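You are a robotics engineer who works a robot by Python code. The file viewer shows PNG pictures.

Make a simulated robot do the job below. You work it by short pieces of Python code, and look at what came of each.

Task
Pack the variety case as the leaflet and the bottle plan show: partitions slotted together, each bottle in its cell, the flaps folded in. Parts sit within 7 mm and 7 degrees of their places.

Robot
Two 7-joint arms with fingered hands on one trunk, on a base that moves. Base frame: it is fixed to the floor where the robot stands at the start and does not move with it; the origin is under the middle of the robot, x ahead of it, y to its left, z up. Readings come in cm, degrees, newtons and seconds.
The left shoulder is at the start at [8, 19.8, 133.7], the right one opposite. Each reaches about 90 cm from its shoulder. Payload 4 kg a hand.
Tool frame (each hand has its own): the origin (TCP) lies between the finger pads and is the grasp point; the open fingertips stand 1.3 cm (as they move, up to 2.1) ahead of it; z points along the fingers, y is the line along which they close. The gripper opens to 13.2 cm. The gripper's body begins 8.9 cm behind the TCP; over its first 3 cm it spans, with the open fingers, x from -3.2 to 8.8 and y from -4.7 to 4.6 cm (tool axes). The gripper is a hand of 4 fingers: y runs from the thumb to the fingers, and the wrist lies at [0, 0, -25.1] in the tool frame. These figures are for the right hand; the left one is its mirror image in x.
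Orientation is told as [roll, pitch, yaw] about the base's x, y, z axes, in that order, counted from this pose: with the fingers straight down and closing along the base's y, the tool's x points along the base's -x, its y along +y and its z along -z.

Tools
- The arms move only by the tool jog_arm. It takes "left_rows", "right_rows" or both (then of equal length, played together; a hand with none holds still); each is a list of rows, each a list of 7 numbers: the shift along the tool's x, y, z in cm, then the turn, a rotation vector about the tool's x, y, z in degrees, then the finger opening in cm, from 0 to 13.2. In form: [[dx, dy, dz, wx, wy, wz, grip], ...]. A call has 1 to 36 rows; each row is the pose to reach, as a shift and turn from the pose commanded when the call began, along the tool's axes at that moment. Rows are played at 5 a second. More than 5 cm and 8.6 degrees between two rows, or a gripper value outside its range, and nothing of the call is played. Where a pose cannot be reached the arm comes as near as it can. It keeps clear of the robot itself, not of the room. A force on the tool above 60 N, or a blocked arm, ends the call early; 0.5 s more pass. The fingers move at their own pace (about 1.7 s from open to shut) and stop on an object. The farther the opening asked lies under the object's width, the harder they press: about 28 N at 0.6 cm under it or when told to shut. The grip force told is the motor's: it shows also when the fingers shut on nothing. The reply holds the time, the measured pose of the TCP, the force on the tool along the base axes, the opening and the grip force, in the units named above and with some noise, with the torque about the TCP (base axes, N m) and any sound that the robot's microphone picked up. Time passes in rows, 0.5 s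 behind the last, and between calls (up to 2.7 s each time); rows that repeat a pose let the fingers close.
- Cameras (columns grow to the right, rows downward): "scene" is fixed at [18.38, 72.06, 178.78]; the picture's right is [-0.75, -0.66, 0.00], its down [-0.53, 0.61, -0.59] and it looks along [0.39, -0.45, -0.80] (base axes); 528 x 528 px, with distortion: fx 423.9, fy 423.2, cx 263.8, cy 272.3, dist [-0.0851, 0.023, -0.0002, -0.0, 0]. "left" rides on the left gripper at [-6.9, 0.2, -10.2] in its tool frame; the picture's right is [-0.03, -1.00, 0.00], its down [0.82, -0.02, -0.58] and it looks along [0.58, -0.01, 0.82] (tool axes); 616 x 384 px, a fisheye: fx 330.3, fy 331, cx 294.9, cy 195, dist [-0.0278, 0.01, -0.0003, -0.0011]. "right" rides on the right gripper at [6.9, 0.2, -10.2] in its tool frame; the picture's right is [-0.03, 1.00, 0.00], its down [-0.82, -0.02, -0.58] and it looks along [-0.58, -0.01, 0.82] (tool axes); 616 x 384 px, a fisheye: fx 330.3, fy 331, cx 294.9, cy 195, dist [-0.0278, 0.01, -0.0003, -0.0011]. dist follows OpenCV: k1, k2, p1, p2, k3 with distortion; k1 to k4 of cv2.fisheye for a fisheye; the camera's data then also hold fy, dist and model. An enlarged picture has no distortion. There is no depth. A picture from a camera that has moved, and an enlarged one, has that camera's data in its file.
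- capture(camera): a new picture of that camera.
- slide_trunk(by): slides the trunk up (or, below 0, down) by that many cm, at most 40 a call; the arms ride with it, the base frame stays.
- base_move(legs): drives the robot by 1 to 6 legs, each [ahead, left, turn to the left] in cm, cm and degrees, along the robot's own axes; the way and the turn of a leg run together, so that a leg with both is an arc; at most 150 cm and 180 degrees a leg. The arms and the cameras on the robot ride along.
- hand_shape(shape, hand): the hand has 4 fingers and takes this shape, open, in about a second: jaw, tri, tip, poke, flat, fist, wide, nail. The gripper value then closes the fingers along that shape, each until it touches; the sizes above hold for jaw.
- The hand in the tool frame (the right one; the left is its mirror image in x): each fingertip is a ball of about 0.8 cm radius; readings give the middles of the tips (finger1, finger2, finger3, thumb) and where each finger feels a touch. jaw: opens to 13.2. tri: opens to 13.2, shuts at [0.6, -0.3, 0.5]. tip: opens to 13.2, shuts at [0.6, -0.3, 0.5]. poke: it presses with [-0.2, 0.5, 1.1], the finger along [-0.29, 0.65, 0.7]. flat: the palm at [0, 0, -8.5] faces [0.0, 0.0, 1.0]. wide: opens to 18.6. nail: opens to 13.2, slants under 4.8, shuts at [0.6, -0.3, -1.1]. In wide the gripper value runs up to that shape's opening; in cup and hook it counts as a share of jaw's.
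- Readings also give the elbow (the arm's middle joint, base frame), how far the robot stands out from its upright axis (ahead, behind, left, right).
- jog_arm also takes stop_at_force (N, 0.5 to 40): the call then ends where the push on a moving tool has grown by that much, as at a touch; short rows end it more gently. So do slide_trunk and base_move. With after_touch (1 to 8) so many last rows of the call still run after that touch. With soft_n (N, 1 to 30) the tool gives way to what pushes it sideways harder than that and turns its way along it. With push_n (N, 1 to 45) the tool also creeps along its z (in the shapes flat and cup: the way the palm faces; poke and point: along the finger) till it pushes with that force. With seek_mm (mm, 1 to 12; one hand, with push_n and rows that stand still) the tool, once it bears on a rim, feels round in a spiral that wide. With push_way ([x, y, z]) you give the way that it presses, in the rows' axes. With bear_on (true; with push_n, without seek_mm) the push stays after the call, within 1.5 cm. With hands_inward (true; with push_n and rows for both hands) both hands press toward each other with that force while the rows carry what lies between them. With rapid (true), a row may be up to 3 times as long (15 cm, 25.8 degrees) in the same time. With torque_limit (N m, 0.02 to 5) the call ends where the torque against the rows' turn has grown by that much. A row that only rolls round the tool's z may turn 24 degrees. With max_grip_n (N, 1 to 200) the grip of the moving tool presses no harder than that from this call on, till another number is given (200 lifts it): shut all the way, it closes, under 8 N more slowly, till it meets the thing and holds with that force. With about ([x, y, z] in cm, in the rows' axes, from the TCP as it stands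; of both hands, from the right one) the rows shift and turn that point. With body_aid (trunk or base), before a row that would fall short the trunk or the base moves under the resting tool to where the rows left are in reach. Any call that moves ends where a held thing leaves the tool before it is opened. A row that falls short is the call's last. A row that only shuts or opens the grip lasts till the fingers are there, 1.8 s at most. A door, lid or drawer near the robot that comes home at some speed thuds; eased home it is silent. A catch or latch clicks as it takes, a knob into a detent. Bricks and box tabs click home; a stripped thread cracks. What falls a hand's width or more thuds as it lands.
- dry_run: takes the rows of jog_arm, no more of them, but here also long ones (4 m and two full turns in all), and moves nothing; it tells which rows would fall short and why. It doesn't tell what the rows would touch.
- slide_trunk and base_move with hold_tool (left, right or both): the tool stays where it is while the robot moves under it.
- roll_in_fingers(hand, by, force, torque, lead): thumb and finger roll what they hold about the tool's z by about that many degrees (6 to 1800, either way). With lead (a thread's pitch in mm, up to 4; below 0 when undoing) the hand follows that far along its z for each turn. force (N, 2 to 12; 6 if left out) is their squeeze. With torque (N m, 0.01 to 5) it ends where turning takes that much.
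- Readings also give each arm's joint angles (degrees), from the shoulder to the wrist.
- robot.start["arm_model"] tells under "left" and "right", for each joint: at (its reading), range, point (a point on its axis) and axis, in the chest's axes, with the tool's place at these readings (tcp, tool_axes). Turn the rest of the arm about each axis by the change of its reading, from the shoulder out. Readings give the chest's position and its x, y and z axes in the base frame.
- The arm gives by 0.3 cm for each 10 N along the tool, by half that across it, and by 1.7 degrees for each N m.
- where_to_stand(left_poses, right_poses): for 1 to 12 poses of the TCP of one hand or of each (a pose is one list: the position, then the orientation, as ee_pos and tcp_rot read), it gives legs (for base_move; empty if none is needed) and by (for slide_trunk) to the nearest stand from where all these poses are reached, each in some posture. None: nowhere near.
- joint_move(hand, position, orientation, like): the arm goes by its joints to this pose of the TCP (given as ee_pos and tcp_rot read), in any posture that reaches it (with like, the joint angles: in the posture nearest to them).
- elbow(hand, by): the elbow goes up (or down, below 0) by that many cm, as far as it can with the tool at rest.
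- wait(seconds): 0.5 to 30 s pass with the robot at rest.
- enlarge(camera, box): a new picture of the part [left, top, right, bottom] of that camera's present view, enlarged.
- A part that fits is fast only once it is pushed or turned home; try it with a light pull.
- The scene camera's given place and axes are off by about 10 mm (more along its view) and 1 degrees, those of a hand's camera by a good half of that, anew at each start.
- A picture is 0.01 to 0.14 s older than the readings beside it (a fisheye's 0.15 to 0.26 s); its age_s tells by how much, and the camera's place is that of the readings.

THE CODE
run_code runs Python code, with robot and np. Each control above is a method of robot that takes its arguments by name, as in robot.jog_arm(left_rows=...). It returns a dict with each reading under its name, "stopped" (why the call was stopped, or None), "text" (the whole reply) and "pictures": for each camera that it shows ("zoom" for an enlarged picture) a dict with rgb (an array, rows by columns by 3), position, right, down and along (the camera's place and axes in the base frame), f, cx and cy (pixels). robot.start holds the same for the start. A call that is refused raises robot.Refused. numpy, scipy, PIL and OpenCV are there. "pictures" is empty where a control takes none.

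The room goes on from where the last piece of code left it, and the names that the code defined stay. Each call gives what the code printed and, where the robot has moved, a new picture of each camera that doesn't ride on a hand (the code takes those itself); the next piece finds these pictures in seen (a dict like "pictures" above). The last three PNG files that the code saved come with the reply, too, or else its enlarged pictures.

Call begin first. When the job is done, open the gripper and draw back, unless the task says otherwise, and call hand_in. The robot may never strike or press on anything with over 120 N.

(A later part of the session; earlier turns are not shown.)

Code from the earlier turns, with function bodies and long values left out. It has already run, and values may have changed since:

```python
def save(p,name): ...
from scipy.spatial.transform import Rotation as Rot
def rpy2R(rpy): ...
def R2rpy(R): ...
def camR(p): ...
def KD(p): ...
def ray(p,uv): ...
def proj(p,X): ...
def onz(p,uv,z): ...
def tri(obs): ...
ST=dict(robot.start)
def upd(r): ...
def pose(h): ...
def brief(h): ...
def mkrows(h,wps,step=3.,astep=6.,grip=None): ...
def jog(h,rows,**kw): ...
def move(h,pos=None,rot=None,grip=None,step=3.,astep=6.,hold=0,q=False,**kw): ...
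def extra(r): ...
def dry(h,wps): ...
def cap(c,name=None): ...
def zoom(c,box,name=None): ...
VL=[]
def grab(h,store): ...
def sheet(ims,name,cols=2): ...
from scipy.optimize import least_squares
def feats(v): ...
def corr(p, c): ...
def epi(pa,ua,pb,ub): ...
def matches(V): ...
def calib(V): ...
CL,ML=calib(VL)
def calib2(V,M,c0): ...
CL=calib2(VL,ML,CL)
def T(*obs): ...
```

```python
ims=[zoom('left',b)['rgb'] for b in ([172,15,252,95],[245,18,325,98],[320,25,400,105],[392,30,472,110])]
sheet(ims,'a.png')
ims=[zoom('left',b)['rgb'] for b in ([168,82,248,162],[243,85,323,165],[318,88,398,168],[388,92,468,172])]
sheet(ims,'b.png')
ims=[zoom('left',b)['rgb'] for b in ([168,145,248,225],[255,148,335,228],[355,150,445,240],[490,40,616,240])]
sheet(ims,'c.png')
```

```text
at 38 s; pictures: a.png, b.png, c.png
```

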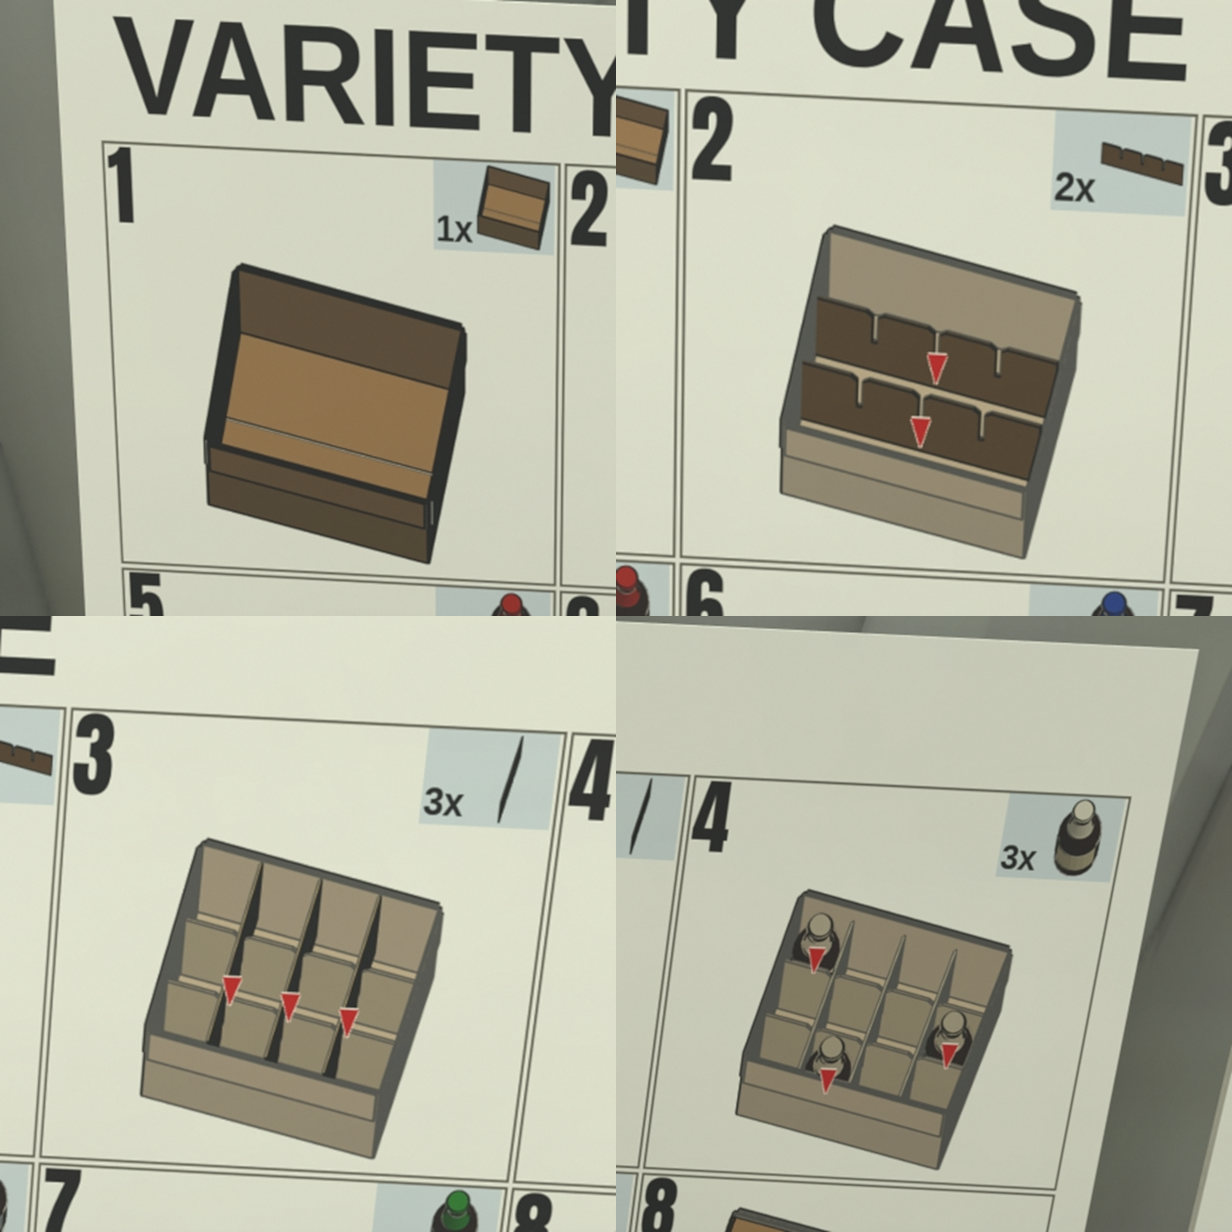

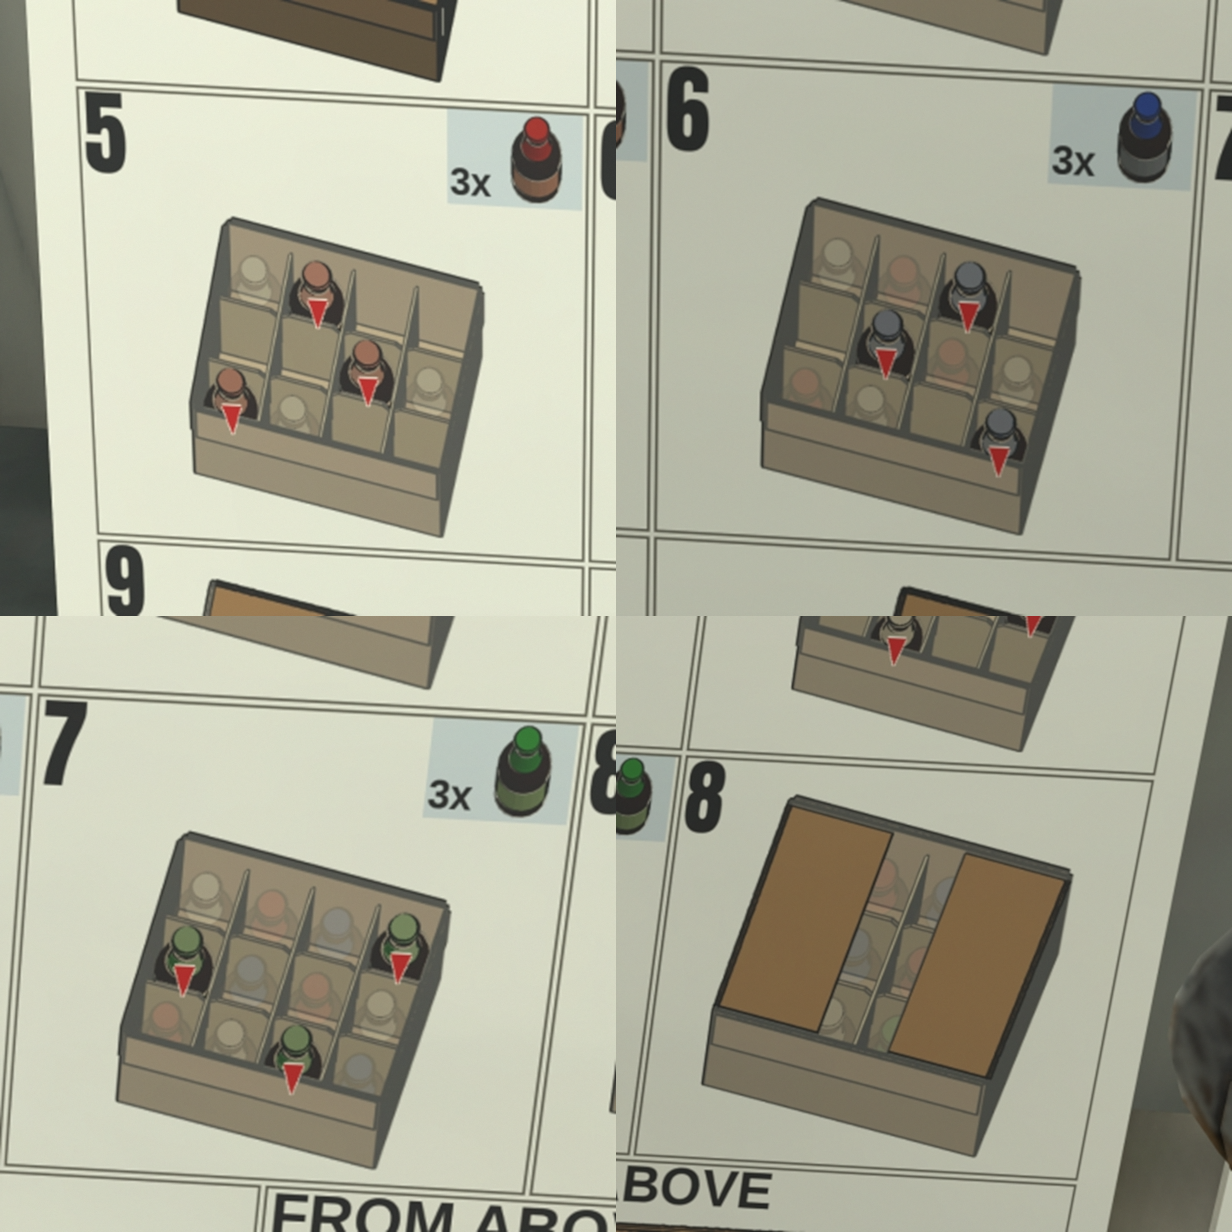

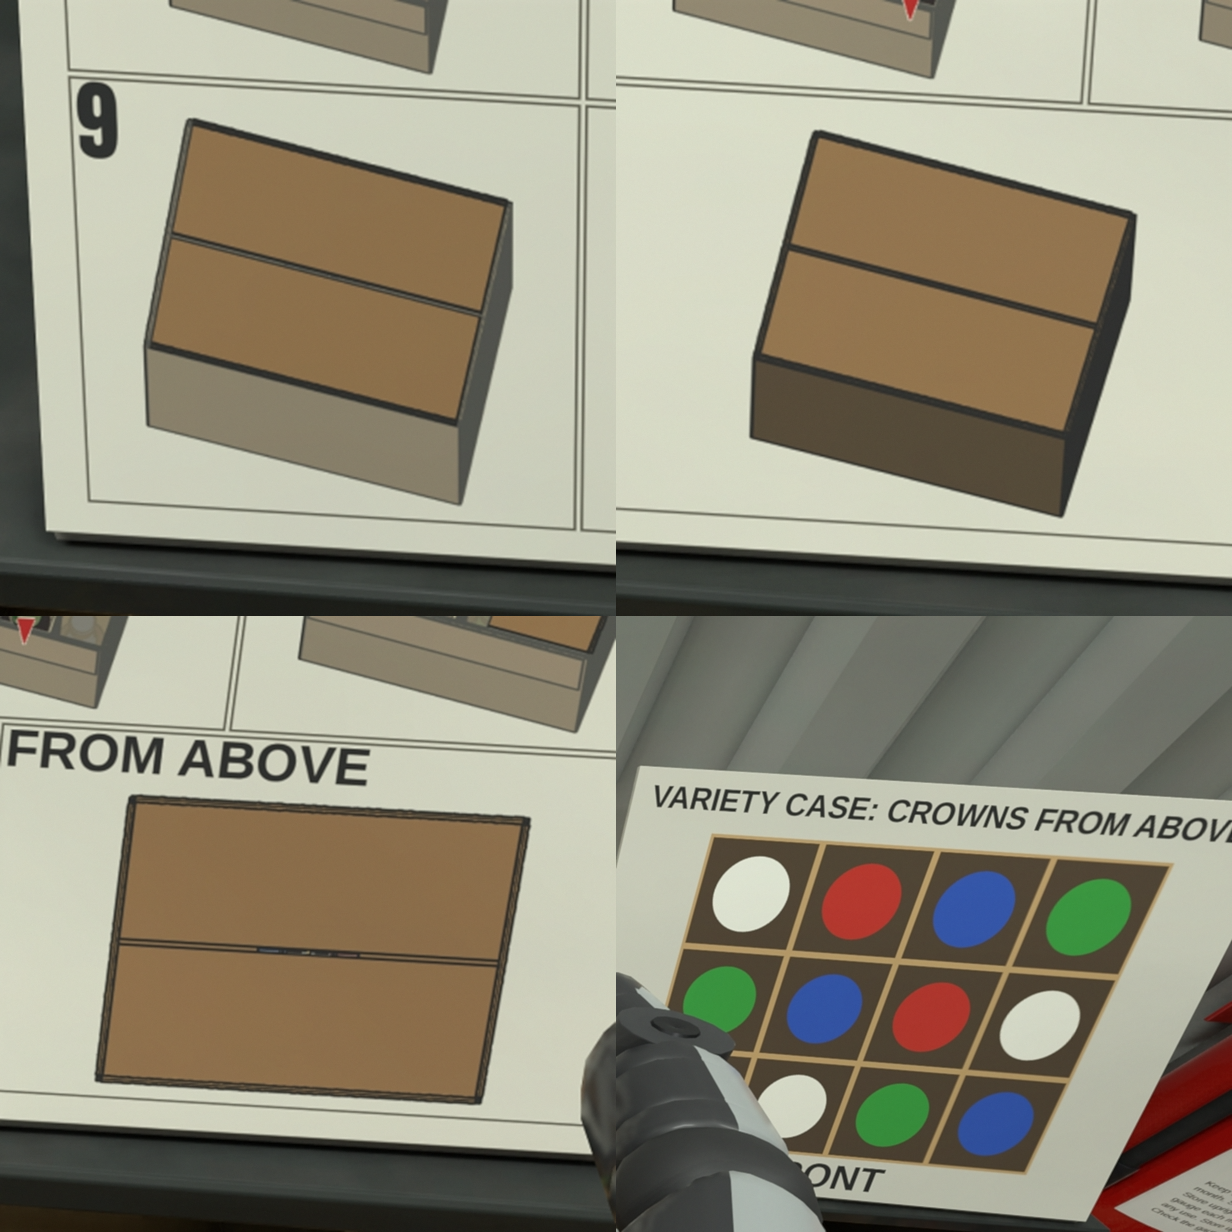

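```python
CAL={'left':CL,'right':np.zeros(6)}
def look(h,box=None,name=None,settle=True):
    if settle: upd(robot.wait(seconds=0.5))
    p=zoom(h,box,name) if box is not None else cap(h,name)
    return corr(p,CAL[h])
def zat(h,X,half=60,name=None,p=None):
    p=cap(h) if p is None else p
    u,v=proj(corr(p,CAL[h]) if h in CAL else p,X); H,W=p['rgb'].shape[:2]
    u=np.clip(u,half,W-half); v=np.clip(v,half,H-half)
    z=zoom(h,[u-half,v-half,u+half,v+half],name)
    return corr(z,CAL[h]) if h in CAL else z
move('left',[56,60,112],[0,-55,0]); upd(robot.wait(seconds=0.5))
PA=zat('left',[66,60,82],130,'a.png')
move('left',[72,58,108],[0,-35,0]); upd(robot.wait(seconds=0.5))
PB=zat('left',[66,60,82],150,'b.png')
```

```text
left pos [ 56.14  59.99 112.07] rot [ -0.1 -55.1  -0.2] F [ 0.   0.1 -0.8] M [0.01 0.   0.  ] w 13.17 g 0.1 J [56, 8, 54, 49, 72, -92, 64] stop None t 40.2
left pos [ 72.09  58.16 107.89] rot [ -0.1 -34.8   0. ] F [ 0.8 -0.7  0.1] M [ 0.01  0.   -0.01] w 13.17 g 0.0 J [38, 61, 15, 15, 44, -76, 68] stop None t 42.9
at 43 s; pictures: scene, a.png, b.png
```

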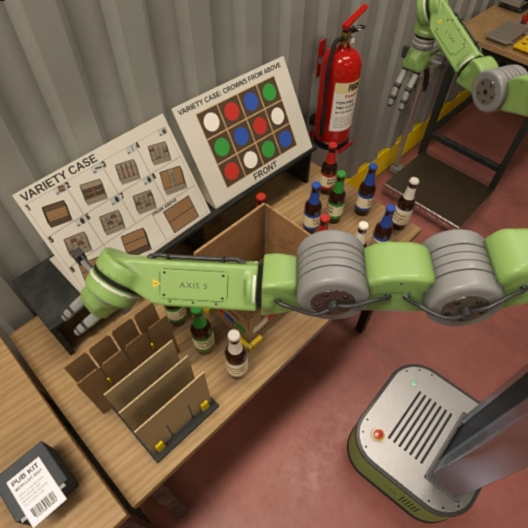

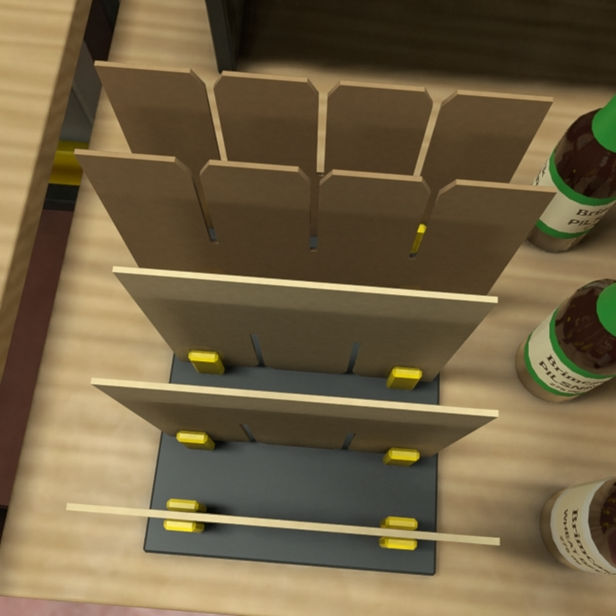

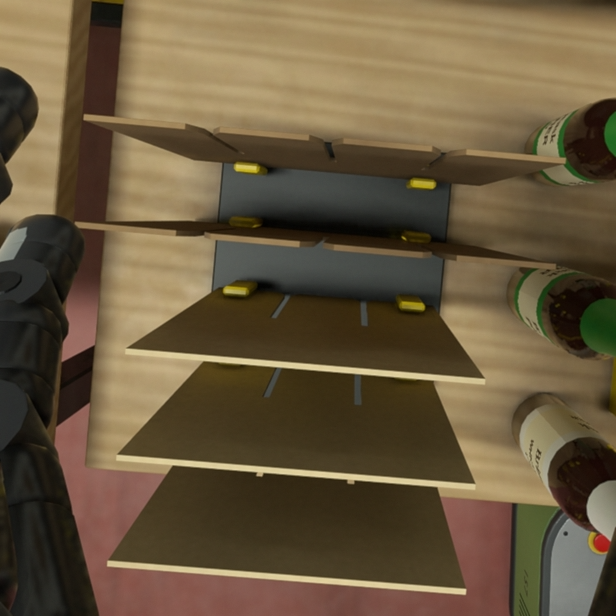

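```python
pts={'L_far':[((95,63),(84,117)),((553,99),(565,160))],
'L_near':[((75,152),(77,225)),((557,191),(556,265))],
'S3':[((113,269),(126,350)),((497,300),(484,380))],
'S2':[((92,382),(117,457)),((498,414),(475,486))],
'S1':[((67,507),(108,564)),((499,541),(466,591))]}
PP={}
for k,v in pts.items():
    a,e1=tri([(PA,v[0][0]),(PB,v[0][1])]); b,e2=tri([(PA,v[1][0]),(PB,v[1][1])])
    PP[k]=(a,b); d=a-b
    print(k,a,b,e1,e2,'mid',(a+b)/2,'len',np.linalg.norm(d).round(2),'yaw',np.degrees(np.arctan2(-d[0],d[1])).round(2))
def onplane(p,uv,P0,n):
    d=ray(p,uv); o=np.array(p['position']); n=np.array(n,float)
    if d.ndim==1: return o+d*((np.array(P0)-o)@n)/(d@n)
    return o+d*(((np.array(P0)-o)@n)/(d@n))[:,None]
n=np.array([np.cos(np.radians(-3.4)),np.sin(np.radians(-3.4)),0])
print(onplane(PA,[(213,241),(313,249),(413,256),(310,177),(318,178),(308,168),(327,171)],PP['L_near'][0],n))
print(onplane(PA,[(254,334),(355,342),(262,366),(351,373)],PP['S3'][0],n))
print(tri([(PA,(435,574)),(VL[2]['zc'],(277,424))]))
```

```text
L_far [76.42 72.15 91.56] [75.06 47.22 91.36] [0.08, 0.08] [0.09, 0.09] mid [75.74 59.68 91.46] len 24.97 yaw -3.14
L_near [70.88 72.44 91.49] [69.53 47.44 91.16] [0.04, 0.04] [0.08, 0.08] mid [70.21 59.94 91.33] len 25.04 yaw -3.09
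S3 [64.47 69.77 91.41] [63.38 51.05 91.3 ] [0.07, 0.07] [0.1, 0.1] mid [63.93 60.41 91.35] len 18.75 yaw -3.34
S2 [58.87 70.08 91.38] [57.8  51.36 91.34] [0.09, 0.09] [0.08, 0.08] mid [58.33 60.72 91.36] len 18.75 yaw -3.28
S1 [53.34 70.38 91.5 ] [52.29 51.69 91.42] [0.06, 0.06] [0.06, 0.06] mid [52.81 61.03 91.46] len 18.72 yaw -3.21
[[70.53 66.54 81.45]
 [70.14 59.99 81.46]
 [69.75 53.48 81.63]
 [70.15 60.23 90.83]
 [70.13 59.81 90.79]
 [70.16 60.34 91.74]
 [70.1  59.36 91.59]]
[[64.1  63.49 82.03]
 [63.73 57.27 82.07]
 [64.1  63.49 73.89]
 [63.72 57.03 73.97]]
(array([49.92, 51.65, 77.84]), [0.66, 0.66])
at 43 s; pictures: none, as the robot has not moved
```

```python
move('left',[50,60,108],[0,-55,0],q=True)
print(dry('left',[([40,58,96],[0,-70,0])]))
move('left',[40,58,100],[0,-70,0]); upd(robot.wait(seconds=0.5))
PC=zat('left',[53,61,82],130,'a.png')
PD=zat('left',[53,61,77],50,'b.png')
PE=zat('left',[70,60,88],50,'c.png')
```

```text
every row is in reach
left fingertips at the last pose, as now bent (base frame): [[41.1, 65.4, 97.6], [39.9, 65.3, 94.2], [39.9, 50.5, 94.3], [41.2, 50.6, 97.6]]
left pos [ 40.    57.88 100.17] rot [ -0.3 -70.1   0.6] F [-0.9 -0.5 -0.3] M [-0.01 -0.03  0.  ] w 13.17 g 0.1 J [78, -12, 44, 59, 98, -94, 33] stop None t 47.6
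at 48 s; pictures: scene, a.png, b.png, c.png
```

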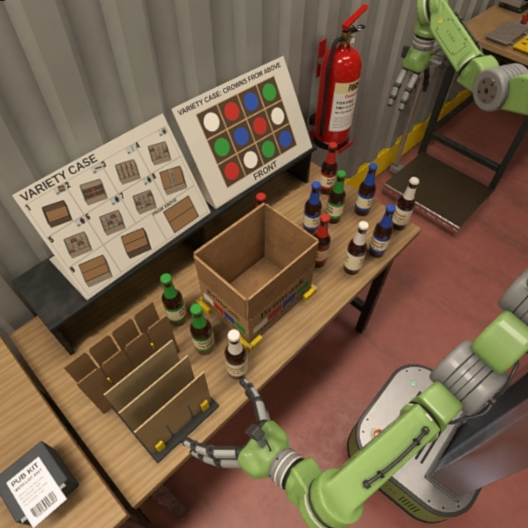

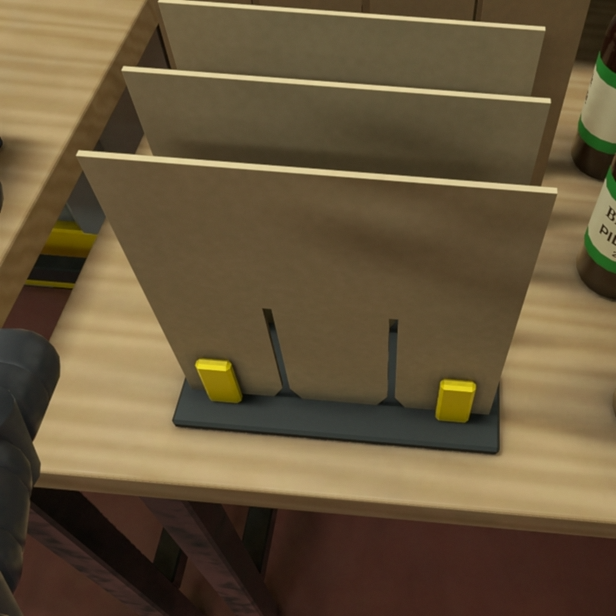

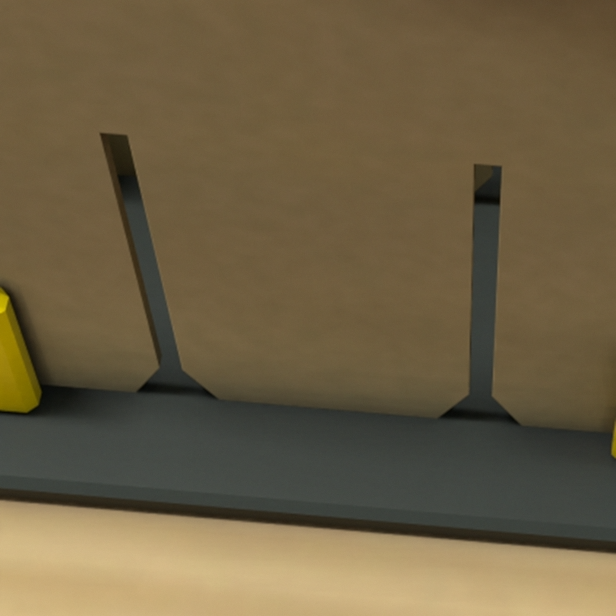

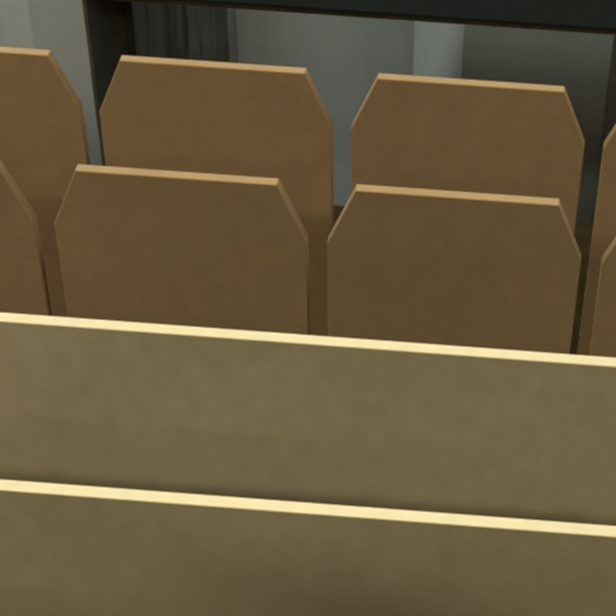

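```python
P1=PP['S1'][0]-0.15*n
print(onplane(PD,[(100,133),(128,135),(474,164),(502,166),(159,367),(183,371),(470,394),(493,396),(137,391),(218,399),(439,417),(522,425)],P1,n))
print(onplane(PC,[(78,155),(557,192),(490,415)],P1,n))
P2=PP['L_near'][0]-0.15*n
print(onplane(PE,[(77,169),(276,184),(357,190),(558,204),(55,225),(305,244),(328,244),(579,261)],P2,n))
move('left',[40,30,102],[0,-70,0]); upd(robot.wait(seconds=0.5))
PF=zat('left',[55,21,86],150,'a.png')
PG=zat('left',[56,33.5,90],55,'b.png')
PH=zat('left',[56,33.5,76],55,'c.png')
```

```text
[[52.83 64.35 82.58]
 [52.8  63.87 82.59]
 [52.45 58.01 82.6 ]
 [52.42 57.54 82.61]
 [52.82 64.3  74.6 ]
 [52.8  63.82 74.52]
 [52.45 57.98 74.6 ]
 [52.42 57.51 74.6 ]
 [52.86 64.89 73.49]
 [52.76 63.2  73.45]
 [52.49 58.61 73.51]
 [52.38 56.89 73.47]]
[[53.18 70.21 91.76]
 [52.08 51.72 91.82]
 [52.08 51.71 73.42]]
[[70.31 65.43 91.73]
 [70.04 60.91 91.71]
 [69.94 59.07 91.71]
 [69.67 54.54 91.72]
 [70.36 66.13 90.43]
 [70.01 60.28 90.41]
 [69.98 59.74 90.45]
 [69.63 53.91 90.48]]
left pos [ 40.03  32.52 101.81] rot [  0.1 -70.2  -0.1] F [ 1.  -0.1 -0.5] M [-0.03 -0.02  0.03] w 13.17 g 0.1 J [58, -61, 47, 101, 88, -69, 28] stop None t 51.2
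left hand out of reach, approached as far as the arm can: row 10 (row 10: the arm would meet the robot's body; short by 2.6 cm and 0.0 degrees)
left joints allow a turn about the tool's z of: [210.0, -50.0]
at 52 s; pictures: scene, a.png, b.png, c.png
```

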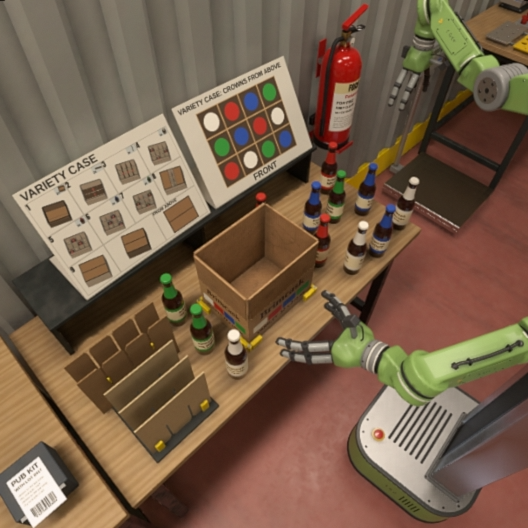

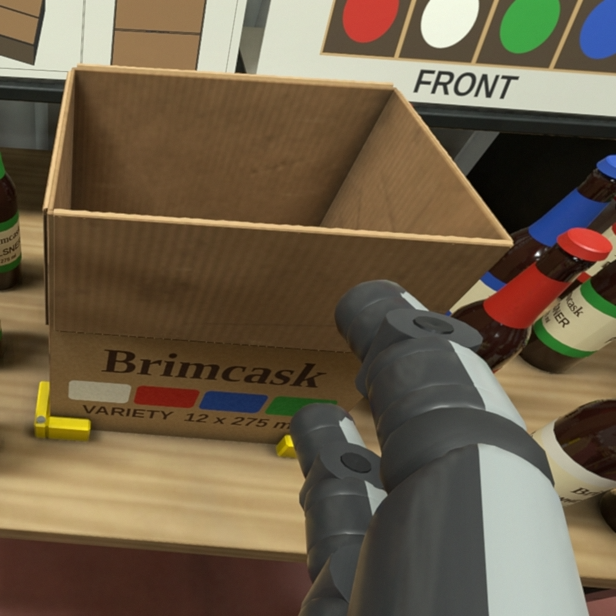

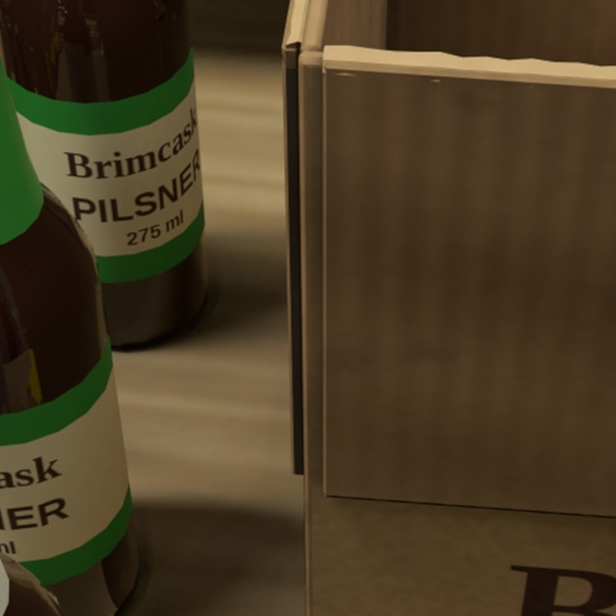

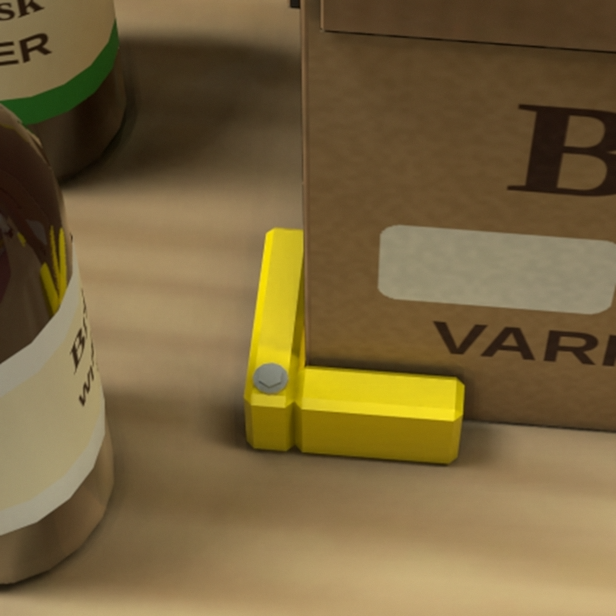

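```python
move('left',[45,36,115],[0,-50,0],q=True)
CV=[]
crn=[(75.08,32.33),(73.67,6.98),(54.5,8.2),(55.97,33.45)]
for k,ps in enumerate([([63,28,112],[0,-35,0]),([68,12,112],[0,-35,0])]):
    move('left',*ps); upd(robot.wait(seconds=0.6))
    p=cap('left')
    zs=[zat('left',[c[0],c[1],95.8],32,p=p) for c in crn]
    CV.append(zs); sheet([zs[i]['rgb'] for i in (0,1,3,2)],'ab'[k]+'.png')
```

```text
left joints allow a turn about the tool's z of: [210.0, 0.0]
stops so far: 1
stopped in row 1 (left hand): the arm was blocked (arm near the robot's body); the commanded pose is now the measured one
left pos [ 40.01  32.52 101.81] rot [  0.1 -70.2  -0.1] F [ 0.   0.1 -0.1] M [-0.02  0.    0.  ] w 13.17 g 0.1 J [58, -61, 47, 101, 88, -70, 28] stop None t 53.0
left hand out of reach, approached as far as the arm can: row 1 (row 1: the arm would meet the robot's body; short by 2.8 cm and 4.0 degrees)
left joints allow a turn about the tool's z of: [210.0, 0.0]
stops so far: 1
left pos [ 40.01  32.52 101.81] rot [  0.1 -70.2  -0.1] F [-0.2  0.   1.1] M [-0.01 -0.01 -0.01] w 13.17 g 0.0 J [58, -61, 47, 101, 88, -70, 28] stop None t 53.9
left hand out of reach, approached as far as the arm can: row 1 (row 1: the arm would meet the robot's body; short by 2.8 cm and 3.0 degrees)
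left joints allow a turn about the tool's z of: [210.0, 0.0]
stops so far: 1
at 55 s; pictures: scene, a.png, b.png
```

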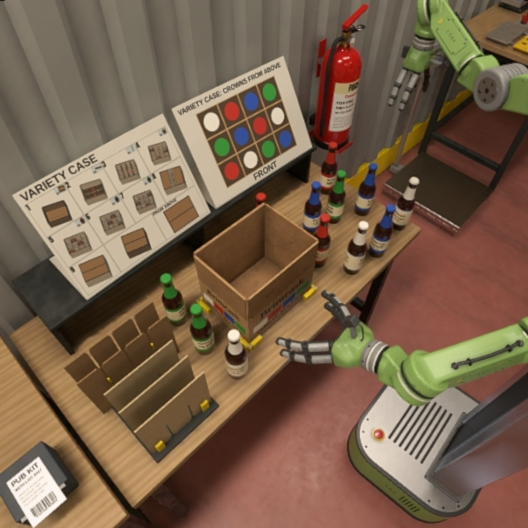

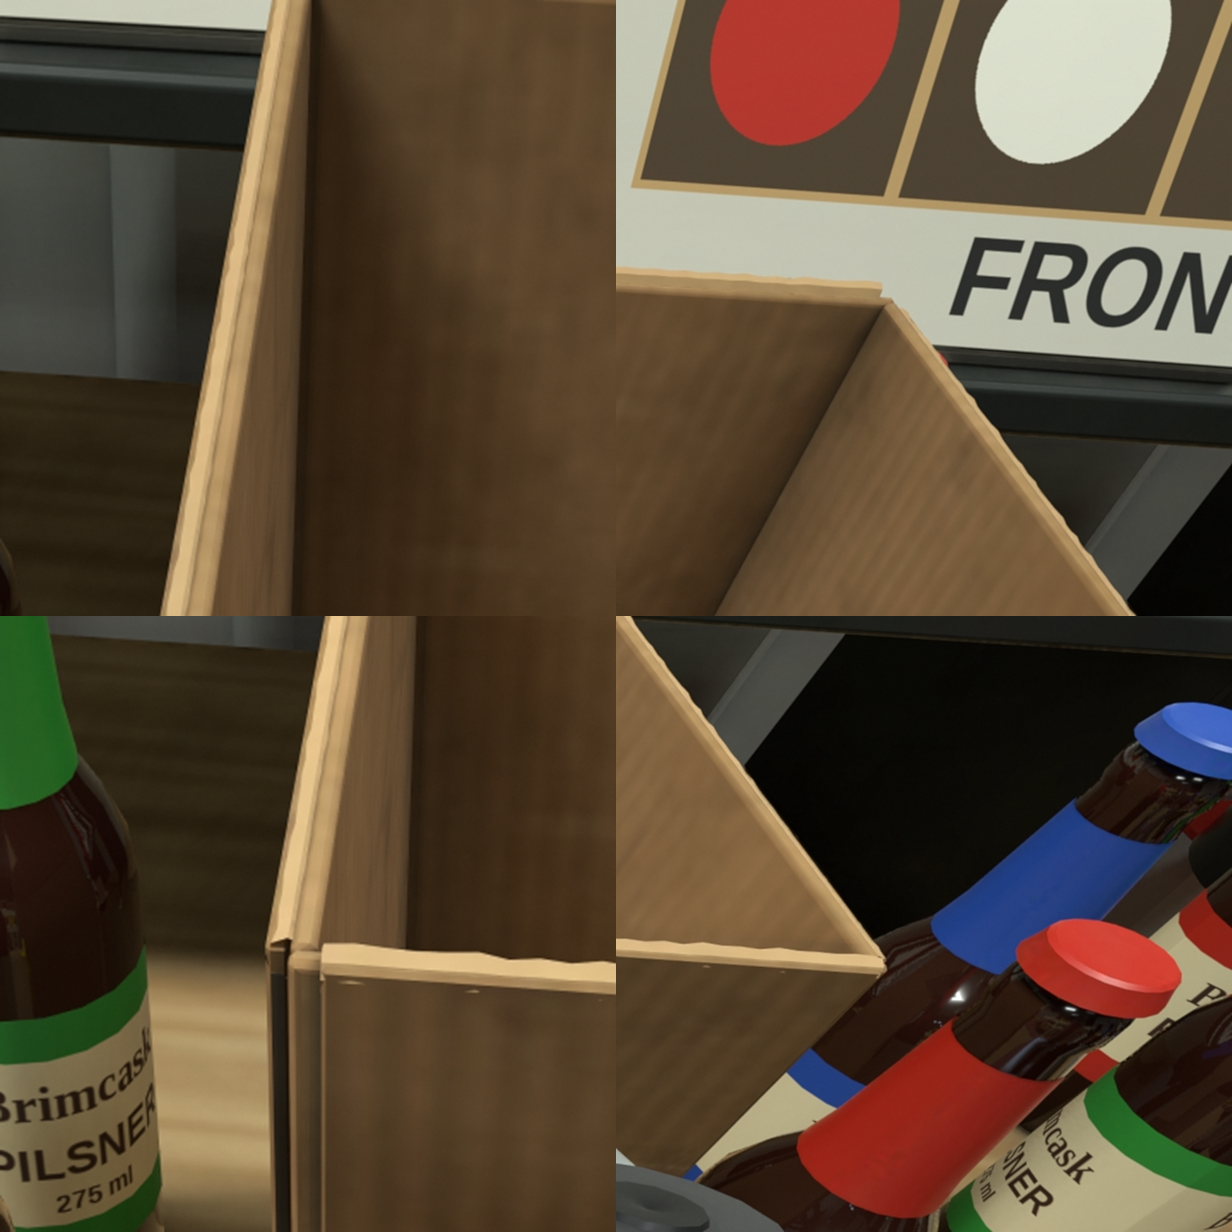

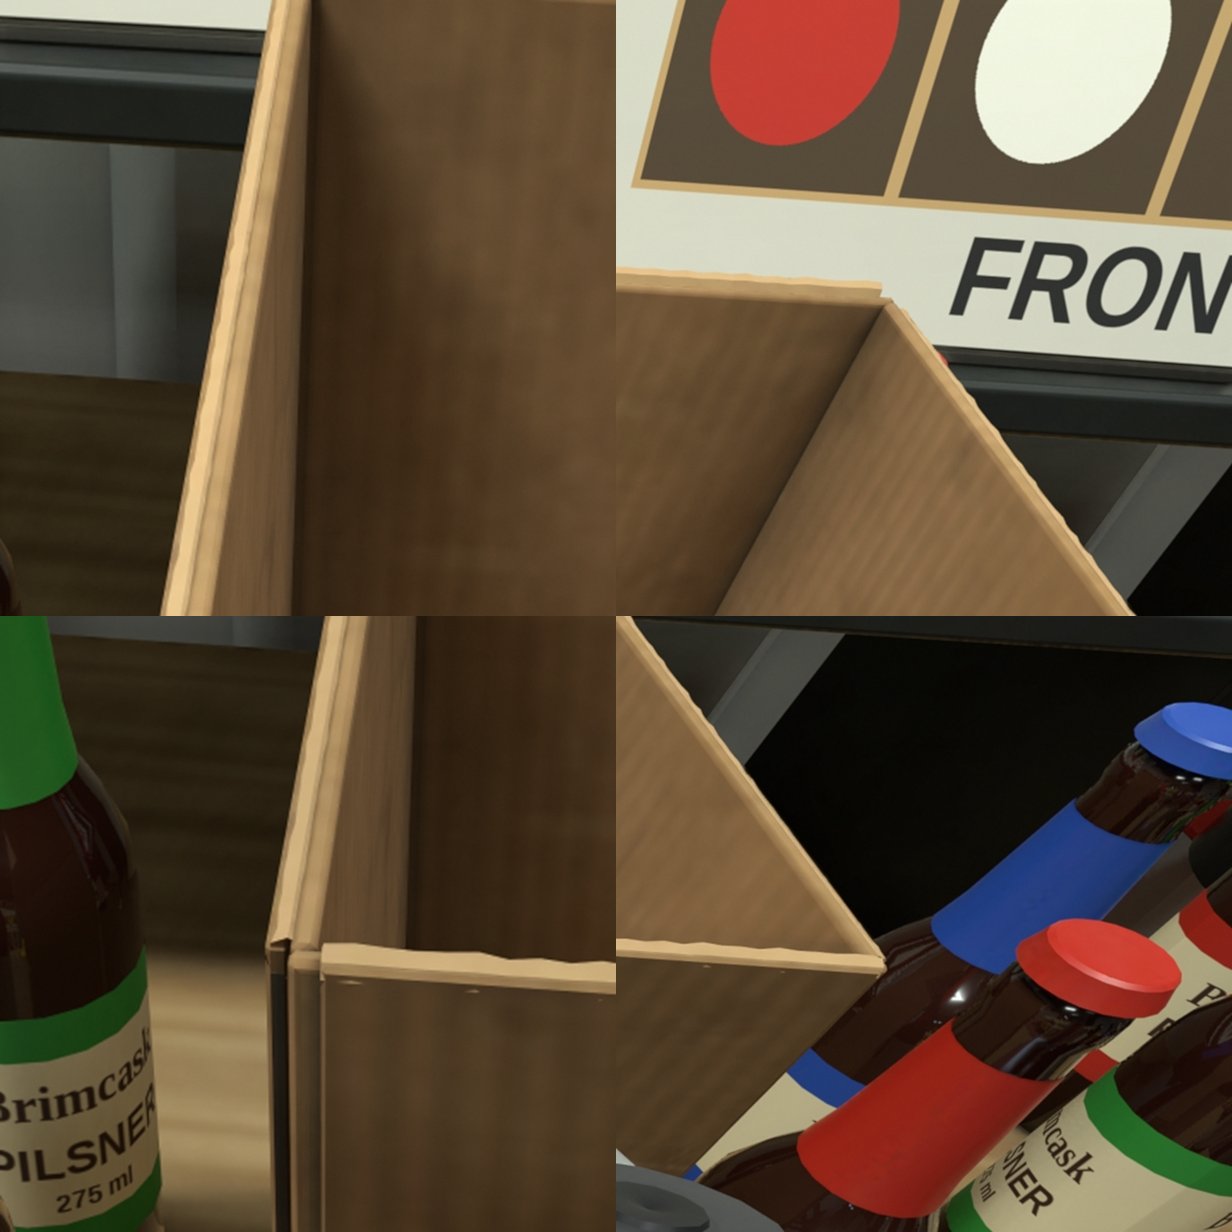

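```python
class Halt(Exception): pass
def go(h,pos=None,rot=None,tol=0.8,**kw):
    r=move(h,pos,rot,**kw)
    if r['stopped'] or (pos is not None and np.linalg.norm(pose(h)[0]-np.array(pos))>tol): 
        brief(h); raise Halt(str(r['stopped']))
    return r
print(dry('left',[([40,45,103],[0,-70,0]),([48,45,114],[0,-50,0])]))
go('left',[40,45,103],[0,-70,0],step=2)
go('left',[48,45,114],[0,-50,0])
```

```text
every row is in reach
left fingertips at the last pose, as now bent (base frame): [[49.5, 52.4, 115.0], [47.2, 52.4, 112.2], [47.2, 37.6, 112.2], [49.5, 37.6, 115.0]]
left pos [ 39.94  45.04 102.99] rot [ -0.2 -70.5   0. ] F [-0.2 -0.1  0. ] M [-0.03 -0.01  0.  ] w 13.17 g 0.1 J [72, -41, 52, 84, 95, -90, 38] stop None t 56.4
left pos [ 48.12  45.02 113.86] rot [  0.2 -49.5  -0.1] F [-0.2 -0.5  0. ] M [0.05 0.01 0.  ] w 13.17 g 0.1 J [51, -33, 76, 79, 69, -105, 82] stop None t 58.0
at 58 s; pictures: scene
```

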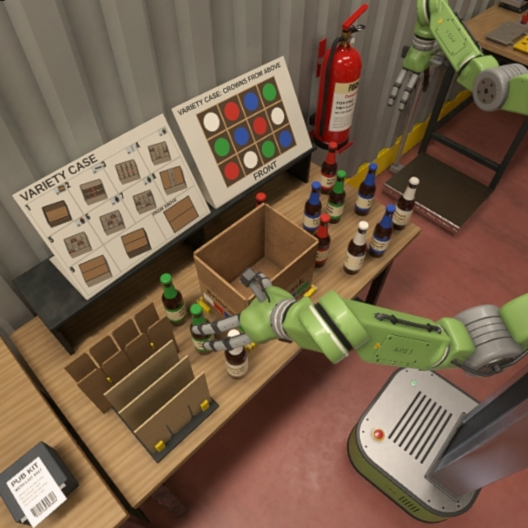

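```python
AM=robot.start['arm_model']
def fk(h,q,full=False):
    m=AM[h]; R=np.eye(3); t=np.zeros(3); P=[]
    for i in range(7):
        a=np.array(m['axis'][i]); a=a/np.linalg.norm(a); p=np.array(m['point'][i]); P.append(R@p+t)
        Ri=Rot.from_rotvec(a*np.radians(q[i]-m['at'][i])).as_matrix()
        t=t+R@(p-Ri@p); R=R@Ri
    pos=R@np.array(m['tcp'])+t; Rt=R@np.array(m['tool_axes']).T
    return (pos,Rt,np.array(P)) if full else (pos,Rt)
def chest(): return np.array(ST['chest position']),np.array(ST['chest axes']).T
def ik(h,pos,R,q0,cp=None,cR=None,w=0.002):
    if cp is None: cp,cR=chest()
    if cR is None: cR=np.eye(3)
    R=rpy2R(R) if np.ndim(R)==1 else R
    pl=cR.T@(np.array(pos)-cp); Rl=cR.T@R; rg=np.array(AM[h]['range'])
    def f(q):
        p,Rt=fk(h,q); return np.r_[p-pl,Rot.from_matrix(Rl.T@Rt).as_rotvec(degrees=True)*.5,(q-q0)*w]
    q0=np.clip(np.array(q0,float),rg[:,0]+.1,rg[:,1]-.1)
    s=least_squares(f,q0,bounds=(rg[:,0],rg[:,1]),max_nfev=60)
    return s.x,float(np.linalg.norm(s.fun[:6]))
cp,cR=chest(); p,R=fk('left',ST['left_joint angles']); print(cp+cR@p,R2rpy(cR@R))
for yw in (86.8,-93.2):
    P=[[75.7,59.7,89,0,0,yw],[75.7,59.7,113,0,0,yw],[67.9,20,113,0,0,yw],[61.6,20,113,0,0,yw],[61.6,20,88,0,0,yw],[52.8,61,89,0,0,yw],[52.8,61,113,0,0,yw],[64.5,14,113,0,0,-3.2],[65,26.5,113,0,0,-3.2]]
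    print(robot.where_to_stand(left_poses=P)['text'])
    q=np.array(ST['left_joint angles'])
    for pp in P:
        q,e=ik('left',pp[:3],pp[3:],q,np.array([10.3,20,142.7])); print(pp,q.round(),round(e,2))
```

```text
[ 47.84  45.32 114.06] [  0.27 -49.67  -0.04]
legs: None
by: None
[75.7, 59.7, 89, 0, 0, 86.8] [ 20.  71. -12.   4.  22. -69. 172.] 3.11
[75.7, 59.7, 113, 0, 0, 86.8] [ 23. 103. -26.   2.  33. -93. 172.] 6.05
[67.9, 20, 113, 0, 0, 86.8] [ -7.  95. -26.   2.  47. -84. 172.] 22.46
[61.6, 20, 113, 0, 0, 86.8] [ -7.  93. -26.   2.  49. -88. 172.] 25.76
[61.6, 20, 88, 0, 0, 86.8] [-11.  71. -26.   2.  40. -56. 172.] 14.62
[52.8, 61, 89, 0, 0, 86.8] [ 31.  76. -26.   2.  22. -77. 167.] 10.49
[52.8, 61, 113, 0, 0, 86.8] [  36.  100.  -26.    2.   42. -116.  172.] 17.5
[64.5, 14, 113, 0, 0, -3.2] [ -29.  103.  -26.    2.   35. -108.  150.] 7.26
[65, 26.5, 113, 0, 0, -3.2] [ -16.  103.  -26.    2.   37. -113.  140.] 10.52
legs: None
by: None
[75.7, 59.7, 89, 0, 0, -93.2] [ 19.  64. -12.  19.  23. -81.   1.] 2.13
[75.7, 59.7, 113, 0, 0, -93.2] [  19.   56.   39.    2.   40. -119.   18.] 0.0
[67.9, 20, 113, 0, 0, -93.2] [ -22.   26.   75.    2.   47. -130.   66.] 0.0
[61.6, 20, 113, 0, 0, -93.2] [ -24.    6.   95.    5.   51. -135.   72.] 0.0
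[61.6, 20, 88, 0, 0, -93.2] [-24.   6.  59.  13.  29. -95.  50.] 0.0
[52.8, 61, 89, 0, 0, -93.2] [  31.  -18.   71.   33.   33. -104.   -2.] 0.0
[52.8, 61, 113, 0, 0, -93.2] [  31.  -17.   95.   40.   74. -164.   40.] 0.26
[64.5, 14, 113, 0, 0, -3.2] [ -29.   24.   74.    8.   50. -134.  166.] 0.0
[65, 26.5, 113, 0, 0, -3.2] [ -16.    9.   87.   13.   54. -140.  157.] 0.0
at 58 s; pictures: scene
```

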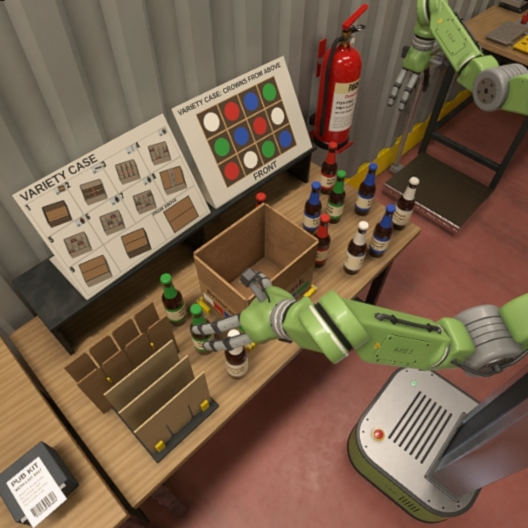

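```python
for dz in range(-15,-75,-5):
    s=''
    for rr in range(25,76,5):
        best=9
        for q0 in ([0,20,40,50,40,-120,40],[0,-30,80,70,60,-140,40]):
            q,e=ik('left',[7.64+rr,19.86,dz],[0,0,-93],q0,np.zeros(3)); best=min(best,e)
            if e<.05: break
        s+=(' %4d'%q[5] if best<.05 else '    .')
    print(dz,s)
print(list(range(25,76,5)))
for P in ([[75.7,59.7,89,0,0,-93],[75.7,59.7,113,0,0,-93],[67.9,20,113,0,0,-93],[61.6,20,113,0,0,-93],[61.6,20,88,0,0,-93]],):
    print(robot.where_to_stand(left_poses=P)['text'])
```

```text
-15     .    .    .    .    .    . -161 -147    .    .    .
-20     .    .    .    .    . -156 -150 -145    .    .    .
-25     .    .    .    .    . -151 -148 -141    .    .    .
-30     .    .    .    . -151 -148 -144 -135    .    .    .
-35  -155 -157 -152 -150 -147 -144 -138 -127    .    .    .
-40  -149 -149 -147 -145 -142 -137 -130 -118    .    .    .
-45  -142 -142 -140 -138 -134 -128 -120 -106    .    .    .
-50  -131 -132 -131 -128 -124 -118 -109    .    .    .    .
-55  -119 -120 -120 -117 -113 -107  -96    .    .    .    .
-60  -108 -109 -108 -106 -101  -94    .    .    .    .    .
-65   -96  -97  -96  -94  -88  -77    .    .    .    .    .
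-70   -85  -86  -84  -80  -72    .    .    .    .    .    .
[25, 30, 35, 40, 45, 50, 55, 60, 65, 70, 75]
legs: [[22.5, 37.5, 0.0]]
by: 0.0
at 58 s; pictures: scene
```

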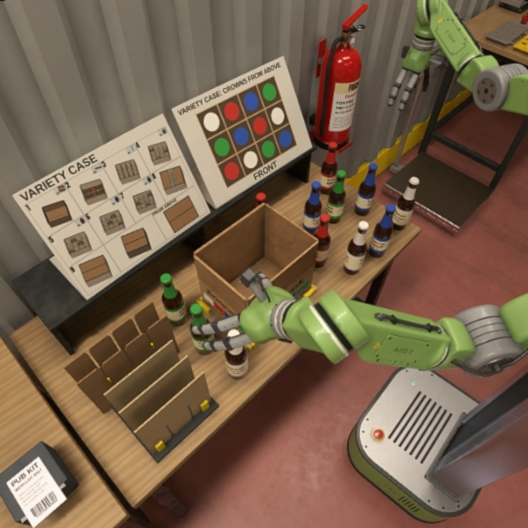

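```python
print(dry('right',[([45,-45,112],[0,-20,0])]))
go('right',[45,-45,112],[0,-20,0])
go('left',[48,35,116],[0,-35,0])
r=upd(robot.base_move(legs=[[15.5,24,0]])); print(r['text'])
```

```text
every row is in reach
right fingertips at the last pose, as now bent (base frame): [[43.4, -37.4, 111.1], [46.8, -37.4, 112.3], [46.7, -52.2, 112.3], [43.4, -52.2, 111.1]]
right pos [ 44.76 -44.62 112.29] rot [ -0.1 -20.   -0.1] F [ 0.1  0.8 -0.1] M [-0.01  0.04 -0.01] w 13.16 g 0.0 J [42, -10, 62, 80, 127, 156, -10] stop None t 60.1
left pos [ 48.08  35.09 116.12] rot [  0.  -35.1   0.2] F [-0.1 -0.1 -0.1] M [0.02 0.   0.01] w 13.17 g 0.1 J [31, -40, 86, 83, 59, -121, 108] stop None t 61.3
clock: 63.9
left_ee_pos: [63.98, 58.74, 116.01]
left_tcp_rot: [-0.2, -34.9, 0.1]
left_ft_force: [0.9, 0.1, -0.4]
left_moment: [-0.01, -0.03, 0.02]
left_width: 13.17
left_gripper_force: 0.0
left_shape: jaw
left_fingertips: [[-1.81, 7.37, 0.52], [1.86, 7.41, 0.41], [1.74, -7.41, 0.51], [-1.74, -7.41, 0.51]]
left_joint angles: [30.9, -39.6, 85.8, 83.2, 59.0, -121.3, 108.1]
left_elbow: [27.06, 45.53, 120.02]
right_ee_pos: [60.52, -21.01, 112.1]
right_tcp_rot: [-0.1, -19.8, 0.0]
right_ft_force: [0.3, -0.3, -0.5]
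right_moment: [0.0, -0.03, 0.01]
right_width: 13.16
right_gripper_force: 0.0
right_shape: jaw
right_fingertips: [[1.74, 7.37, 0.57], [-1.81, 7.44, 0.58], [-1.8, -7.36, 0.48], [1.8, -7.4, 0.51]]
right_joint angles: [41.5, -10.0, 62.5, 79.4, 127.0, 156.6, -10.7]
right_elbow: [32.94, -4.47, 118.11]
trunk travel left (down, up): [-83.1, 0.9]
robot x, y, heading: [15.56, 23.46, -0.1]
stands out: [51.2, 27.5, 43.4, 53.0]
chest position: [15.92, 23.8, 142.19]
chest axes: [[1.0, -0.0013, -0.0022], [0.0013, 1.0, -0.0007], [0.0022, 0.0007, 1.0]]
stops so far: 1
at 64 s; pictures: scene
```

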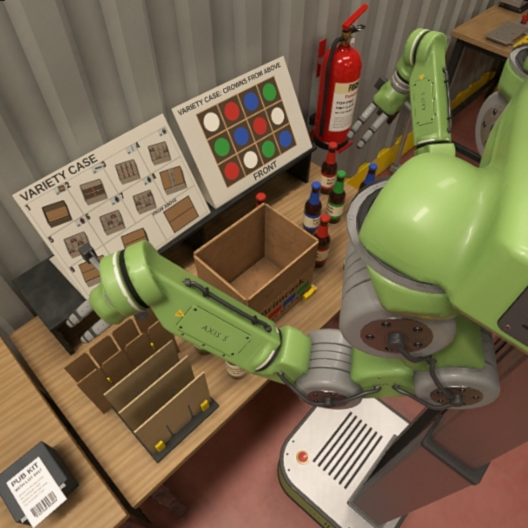

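```python
CV=[]; VL2=[]
grab('left',VL2)
for k,ps in enumerate([([63,28,113],[0,-35,0]),([70,12,113],[0,-35,0])]):
    go('left',*ps); grab('left',VL2)
    p=cap('left')
    zs=[zat('left',[c[0],c[1],95.8],32,p=p) for c in crn]
    CV.append(zs); sheet([zs[i]['rgb'] for i in (0,1,3,2)],'ab'[k]+'.png')
```

```text
left pos [ 63.73  55.13 115.74] rot [  0.2 -34.9   0.1] F [-0.7  0.3 -0.3] M [-0.02  0.03  0.01] w 13.17 g 0.1 J [25, -43, 85, 88, 55, -121, 113] stop stopped in row 3 (left hand): the arm was blocked (arm near the robot's body); the commanded pose is now the measured one t 65.4
left joints allow a turn about the tool's z of: [320.0, 0.0]
stops so far: 2
stopped in row 3 (left hand): the arm was blocked (arm near the robot's body); the commanded pose is now the measured one
left pos [ 63.73  55.13 115.74] rot [  0.2 -34.9   0.1] F [-0.7  0.3 -0.3] M [-0.02  0.03  0.01] w 13.17 g 0.1 J [25, -43, 85, 88, 55, -121, 113] stop stopped in row 3 (left hand): the arm was blocked (arm near the robot's body); the commanded pose is now the measured one t 65.4
Traceback (most recent call last):
  File "code24", line 4, in <module>
    go('left',*ps); grab('left',VL2)
    ~~^^^^^^^^^^^^
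  File "code20", line 5, in go
    brief(h); raise Halt(str(r['stopped']))
              ^^^^^^^^^^^^^^^^^^^^^^^^^^^^^
Halt: stopped in row 3 (left hand): the arm was blocked (arm near the robot's body); the commanded pose is now the measured one
at 65 s; pictures: scene, 151_zoom.png
```

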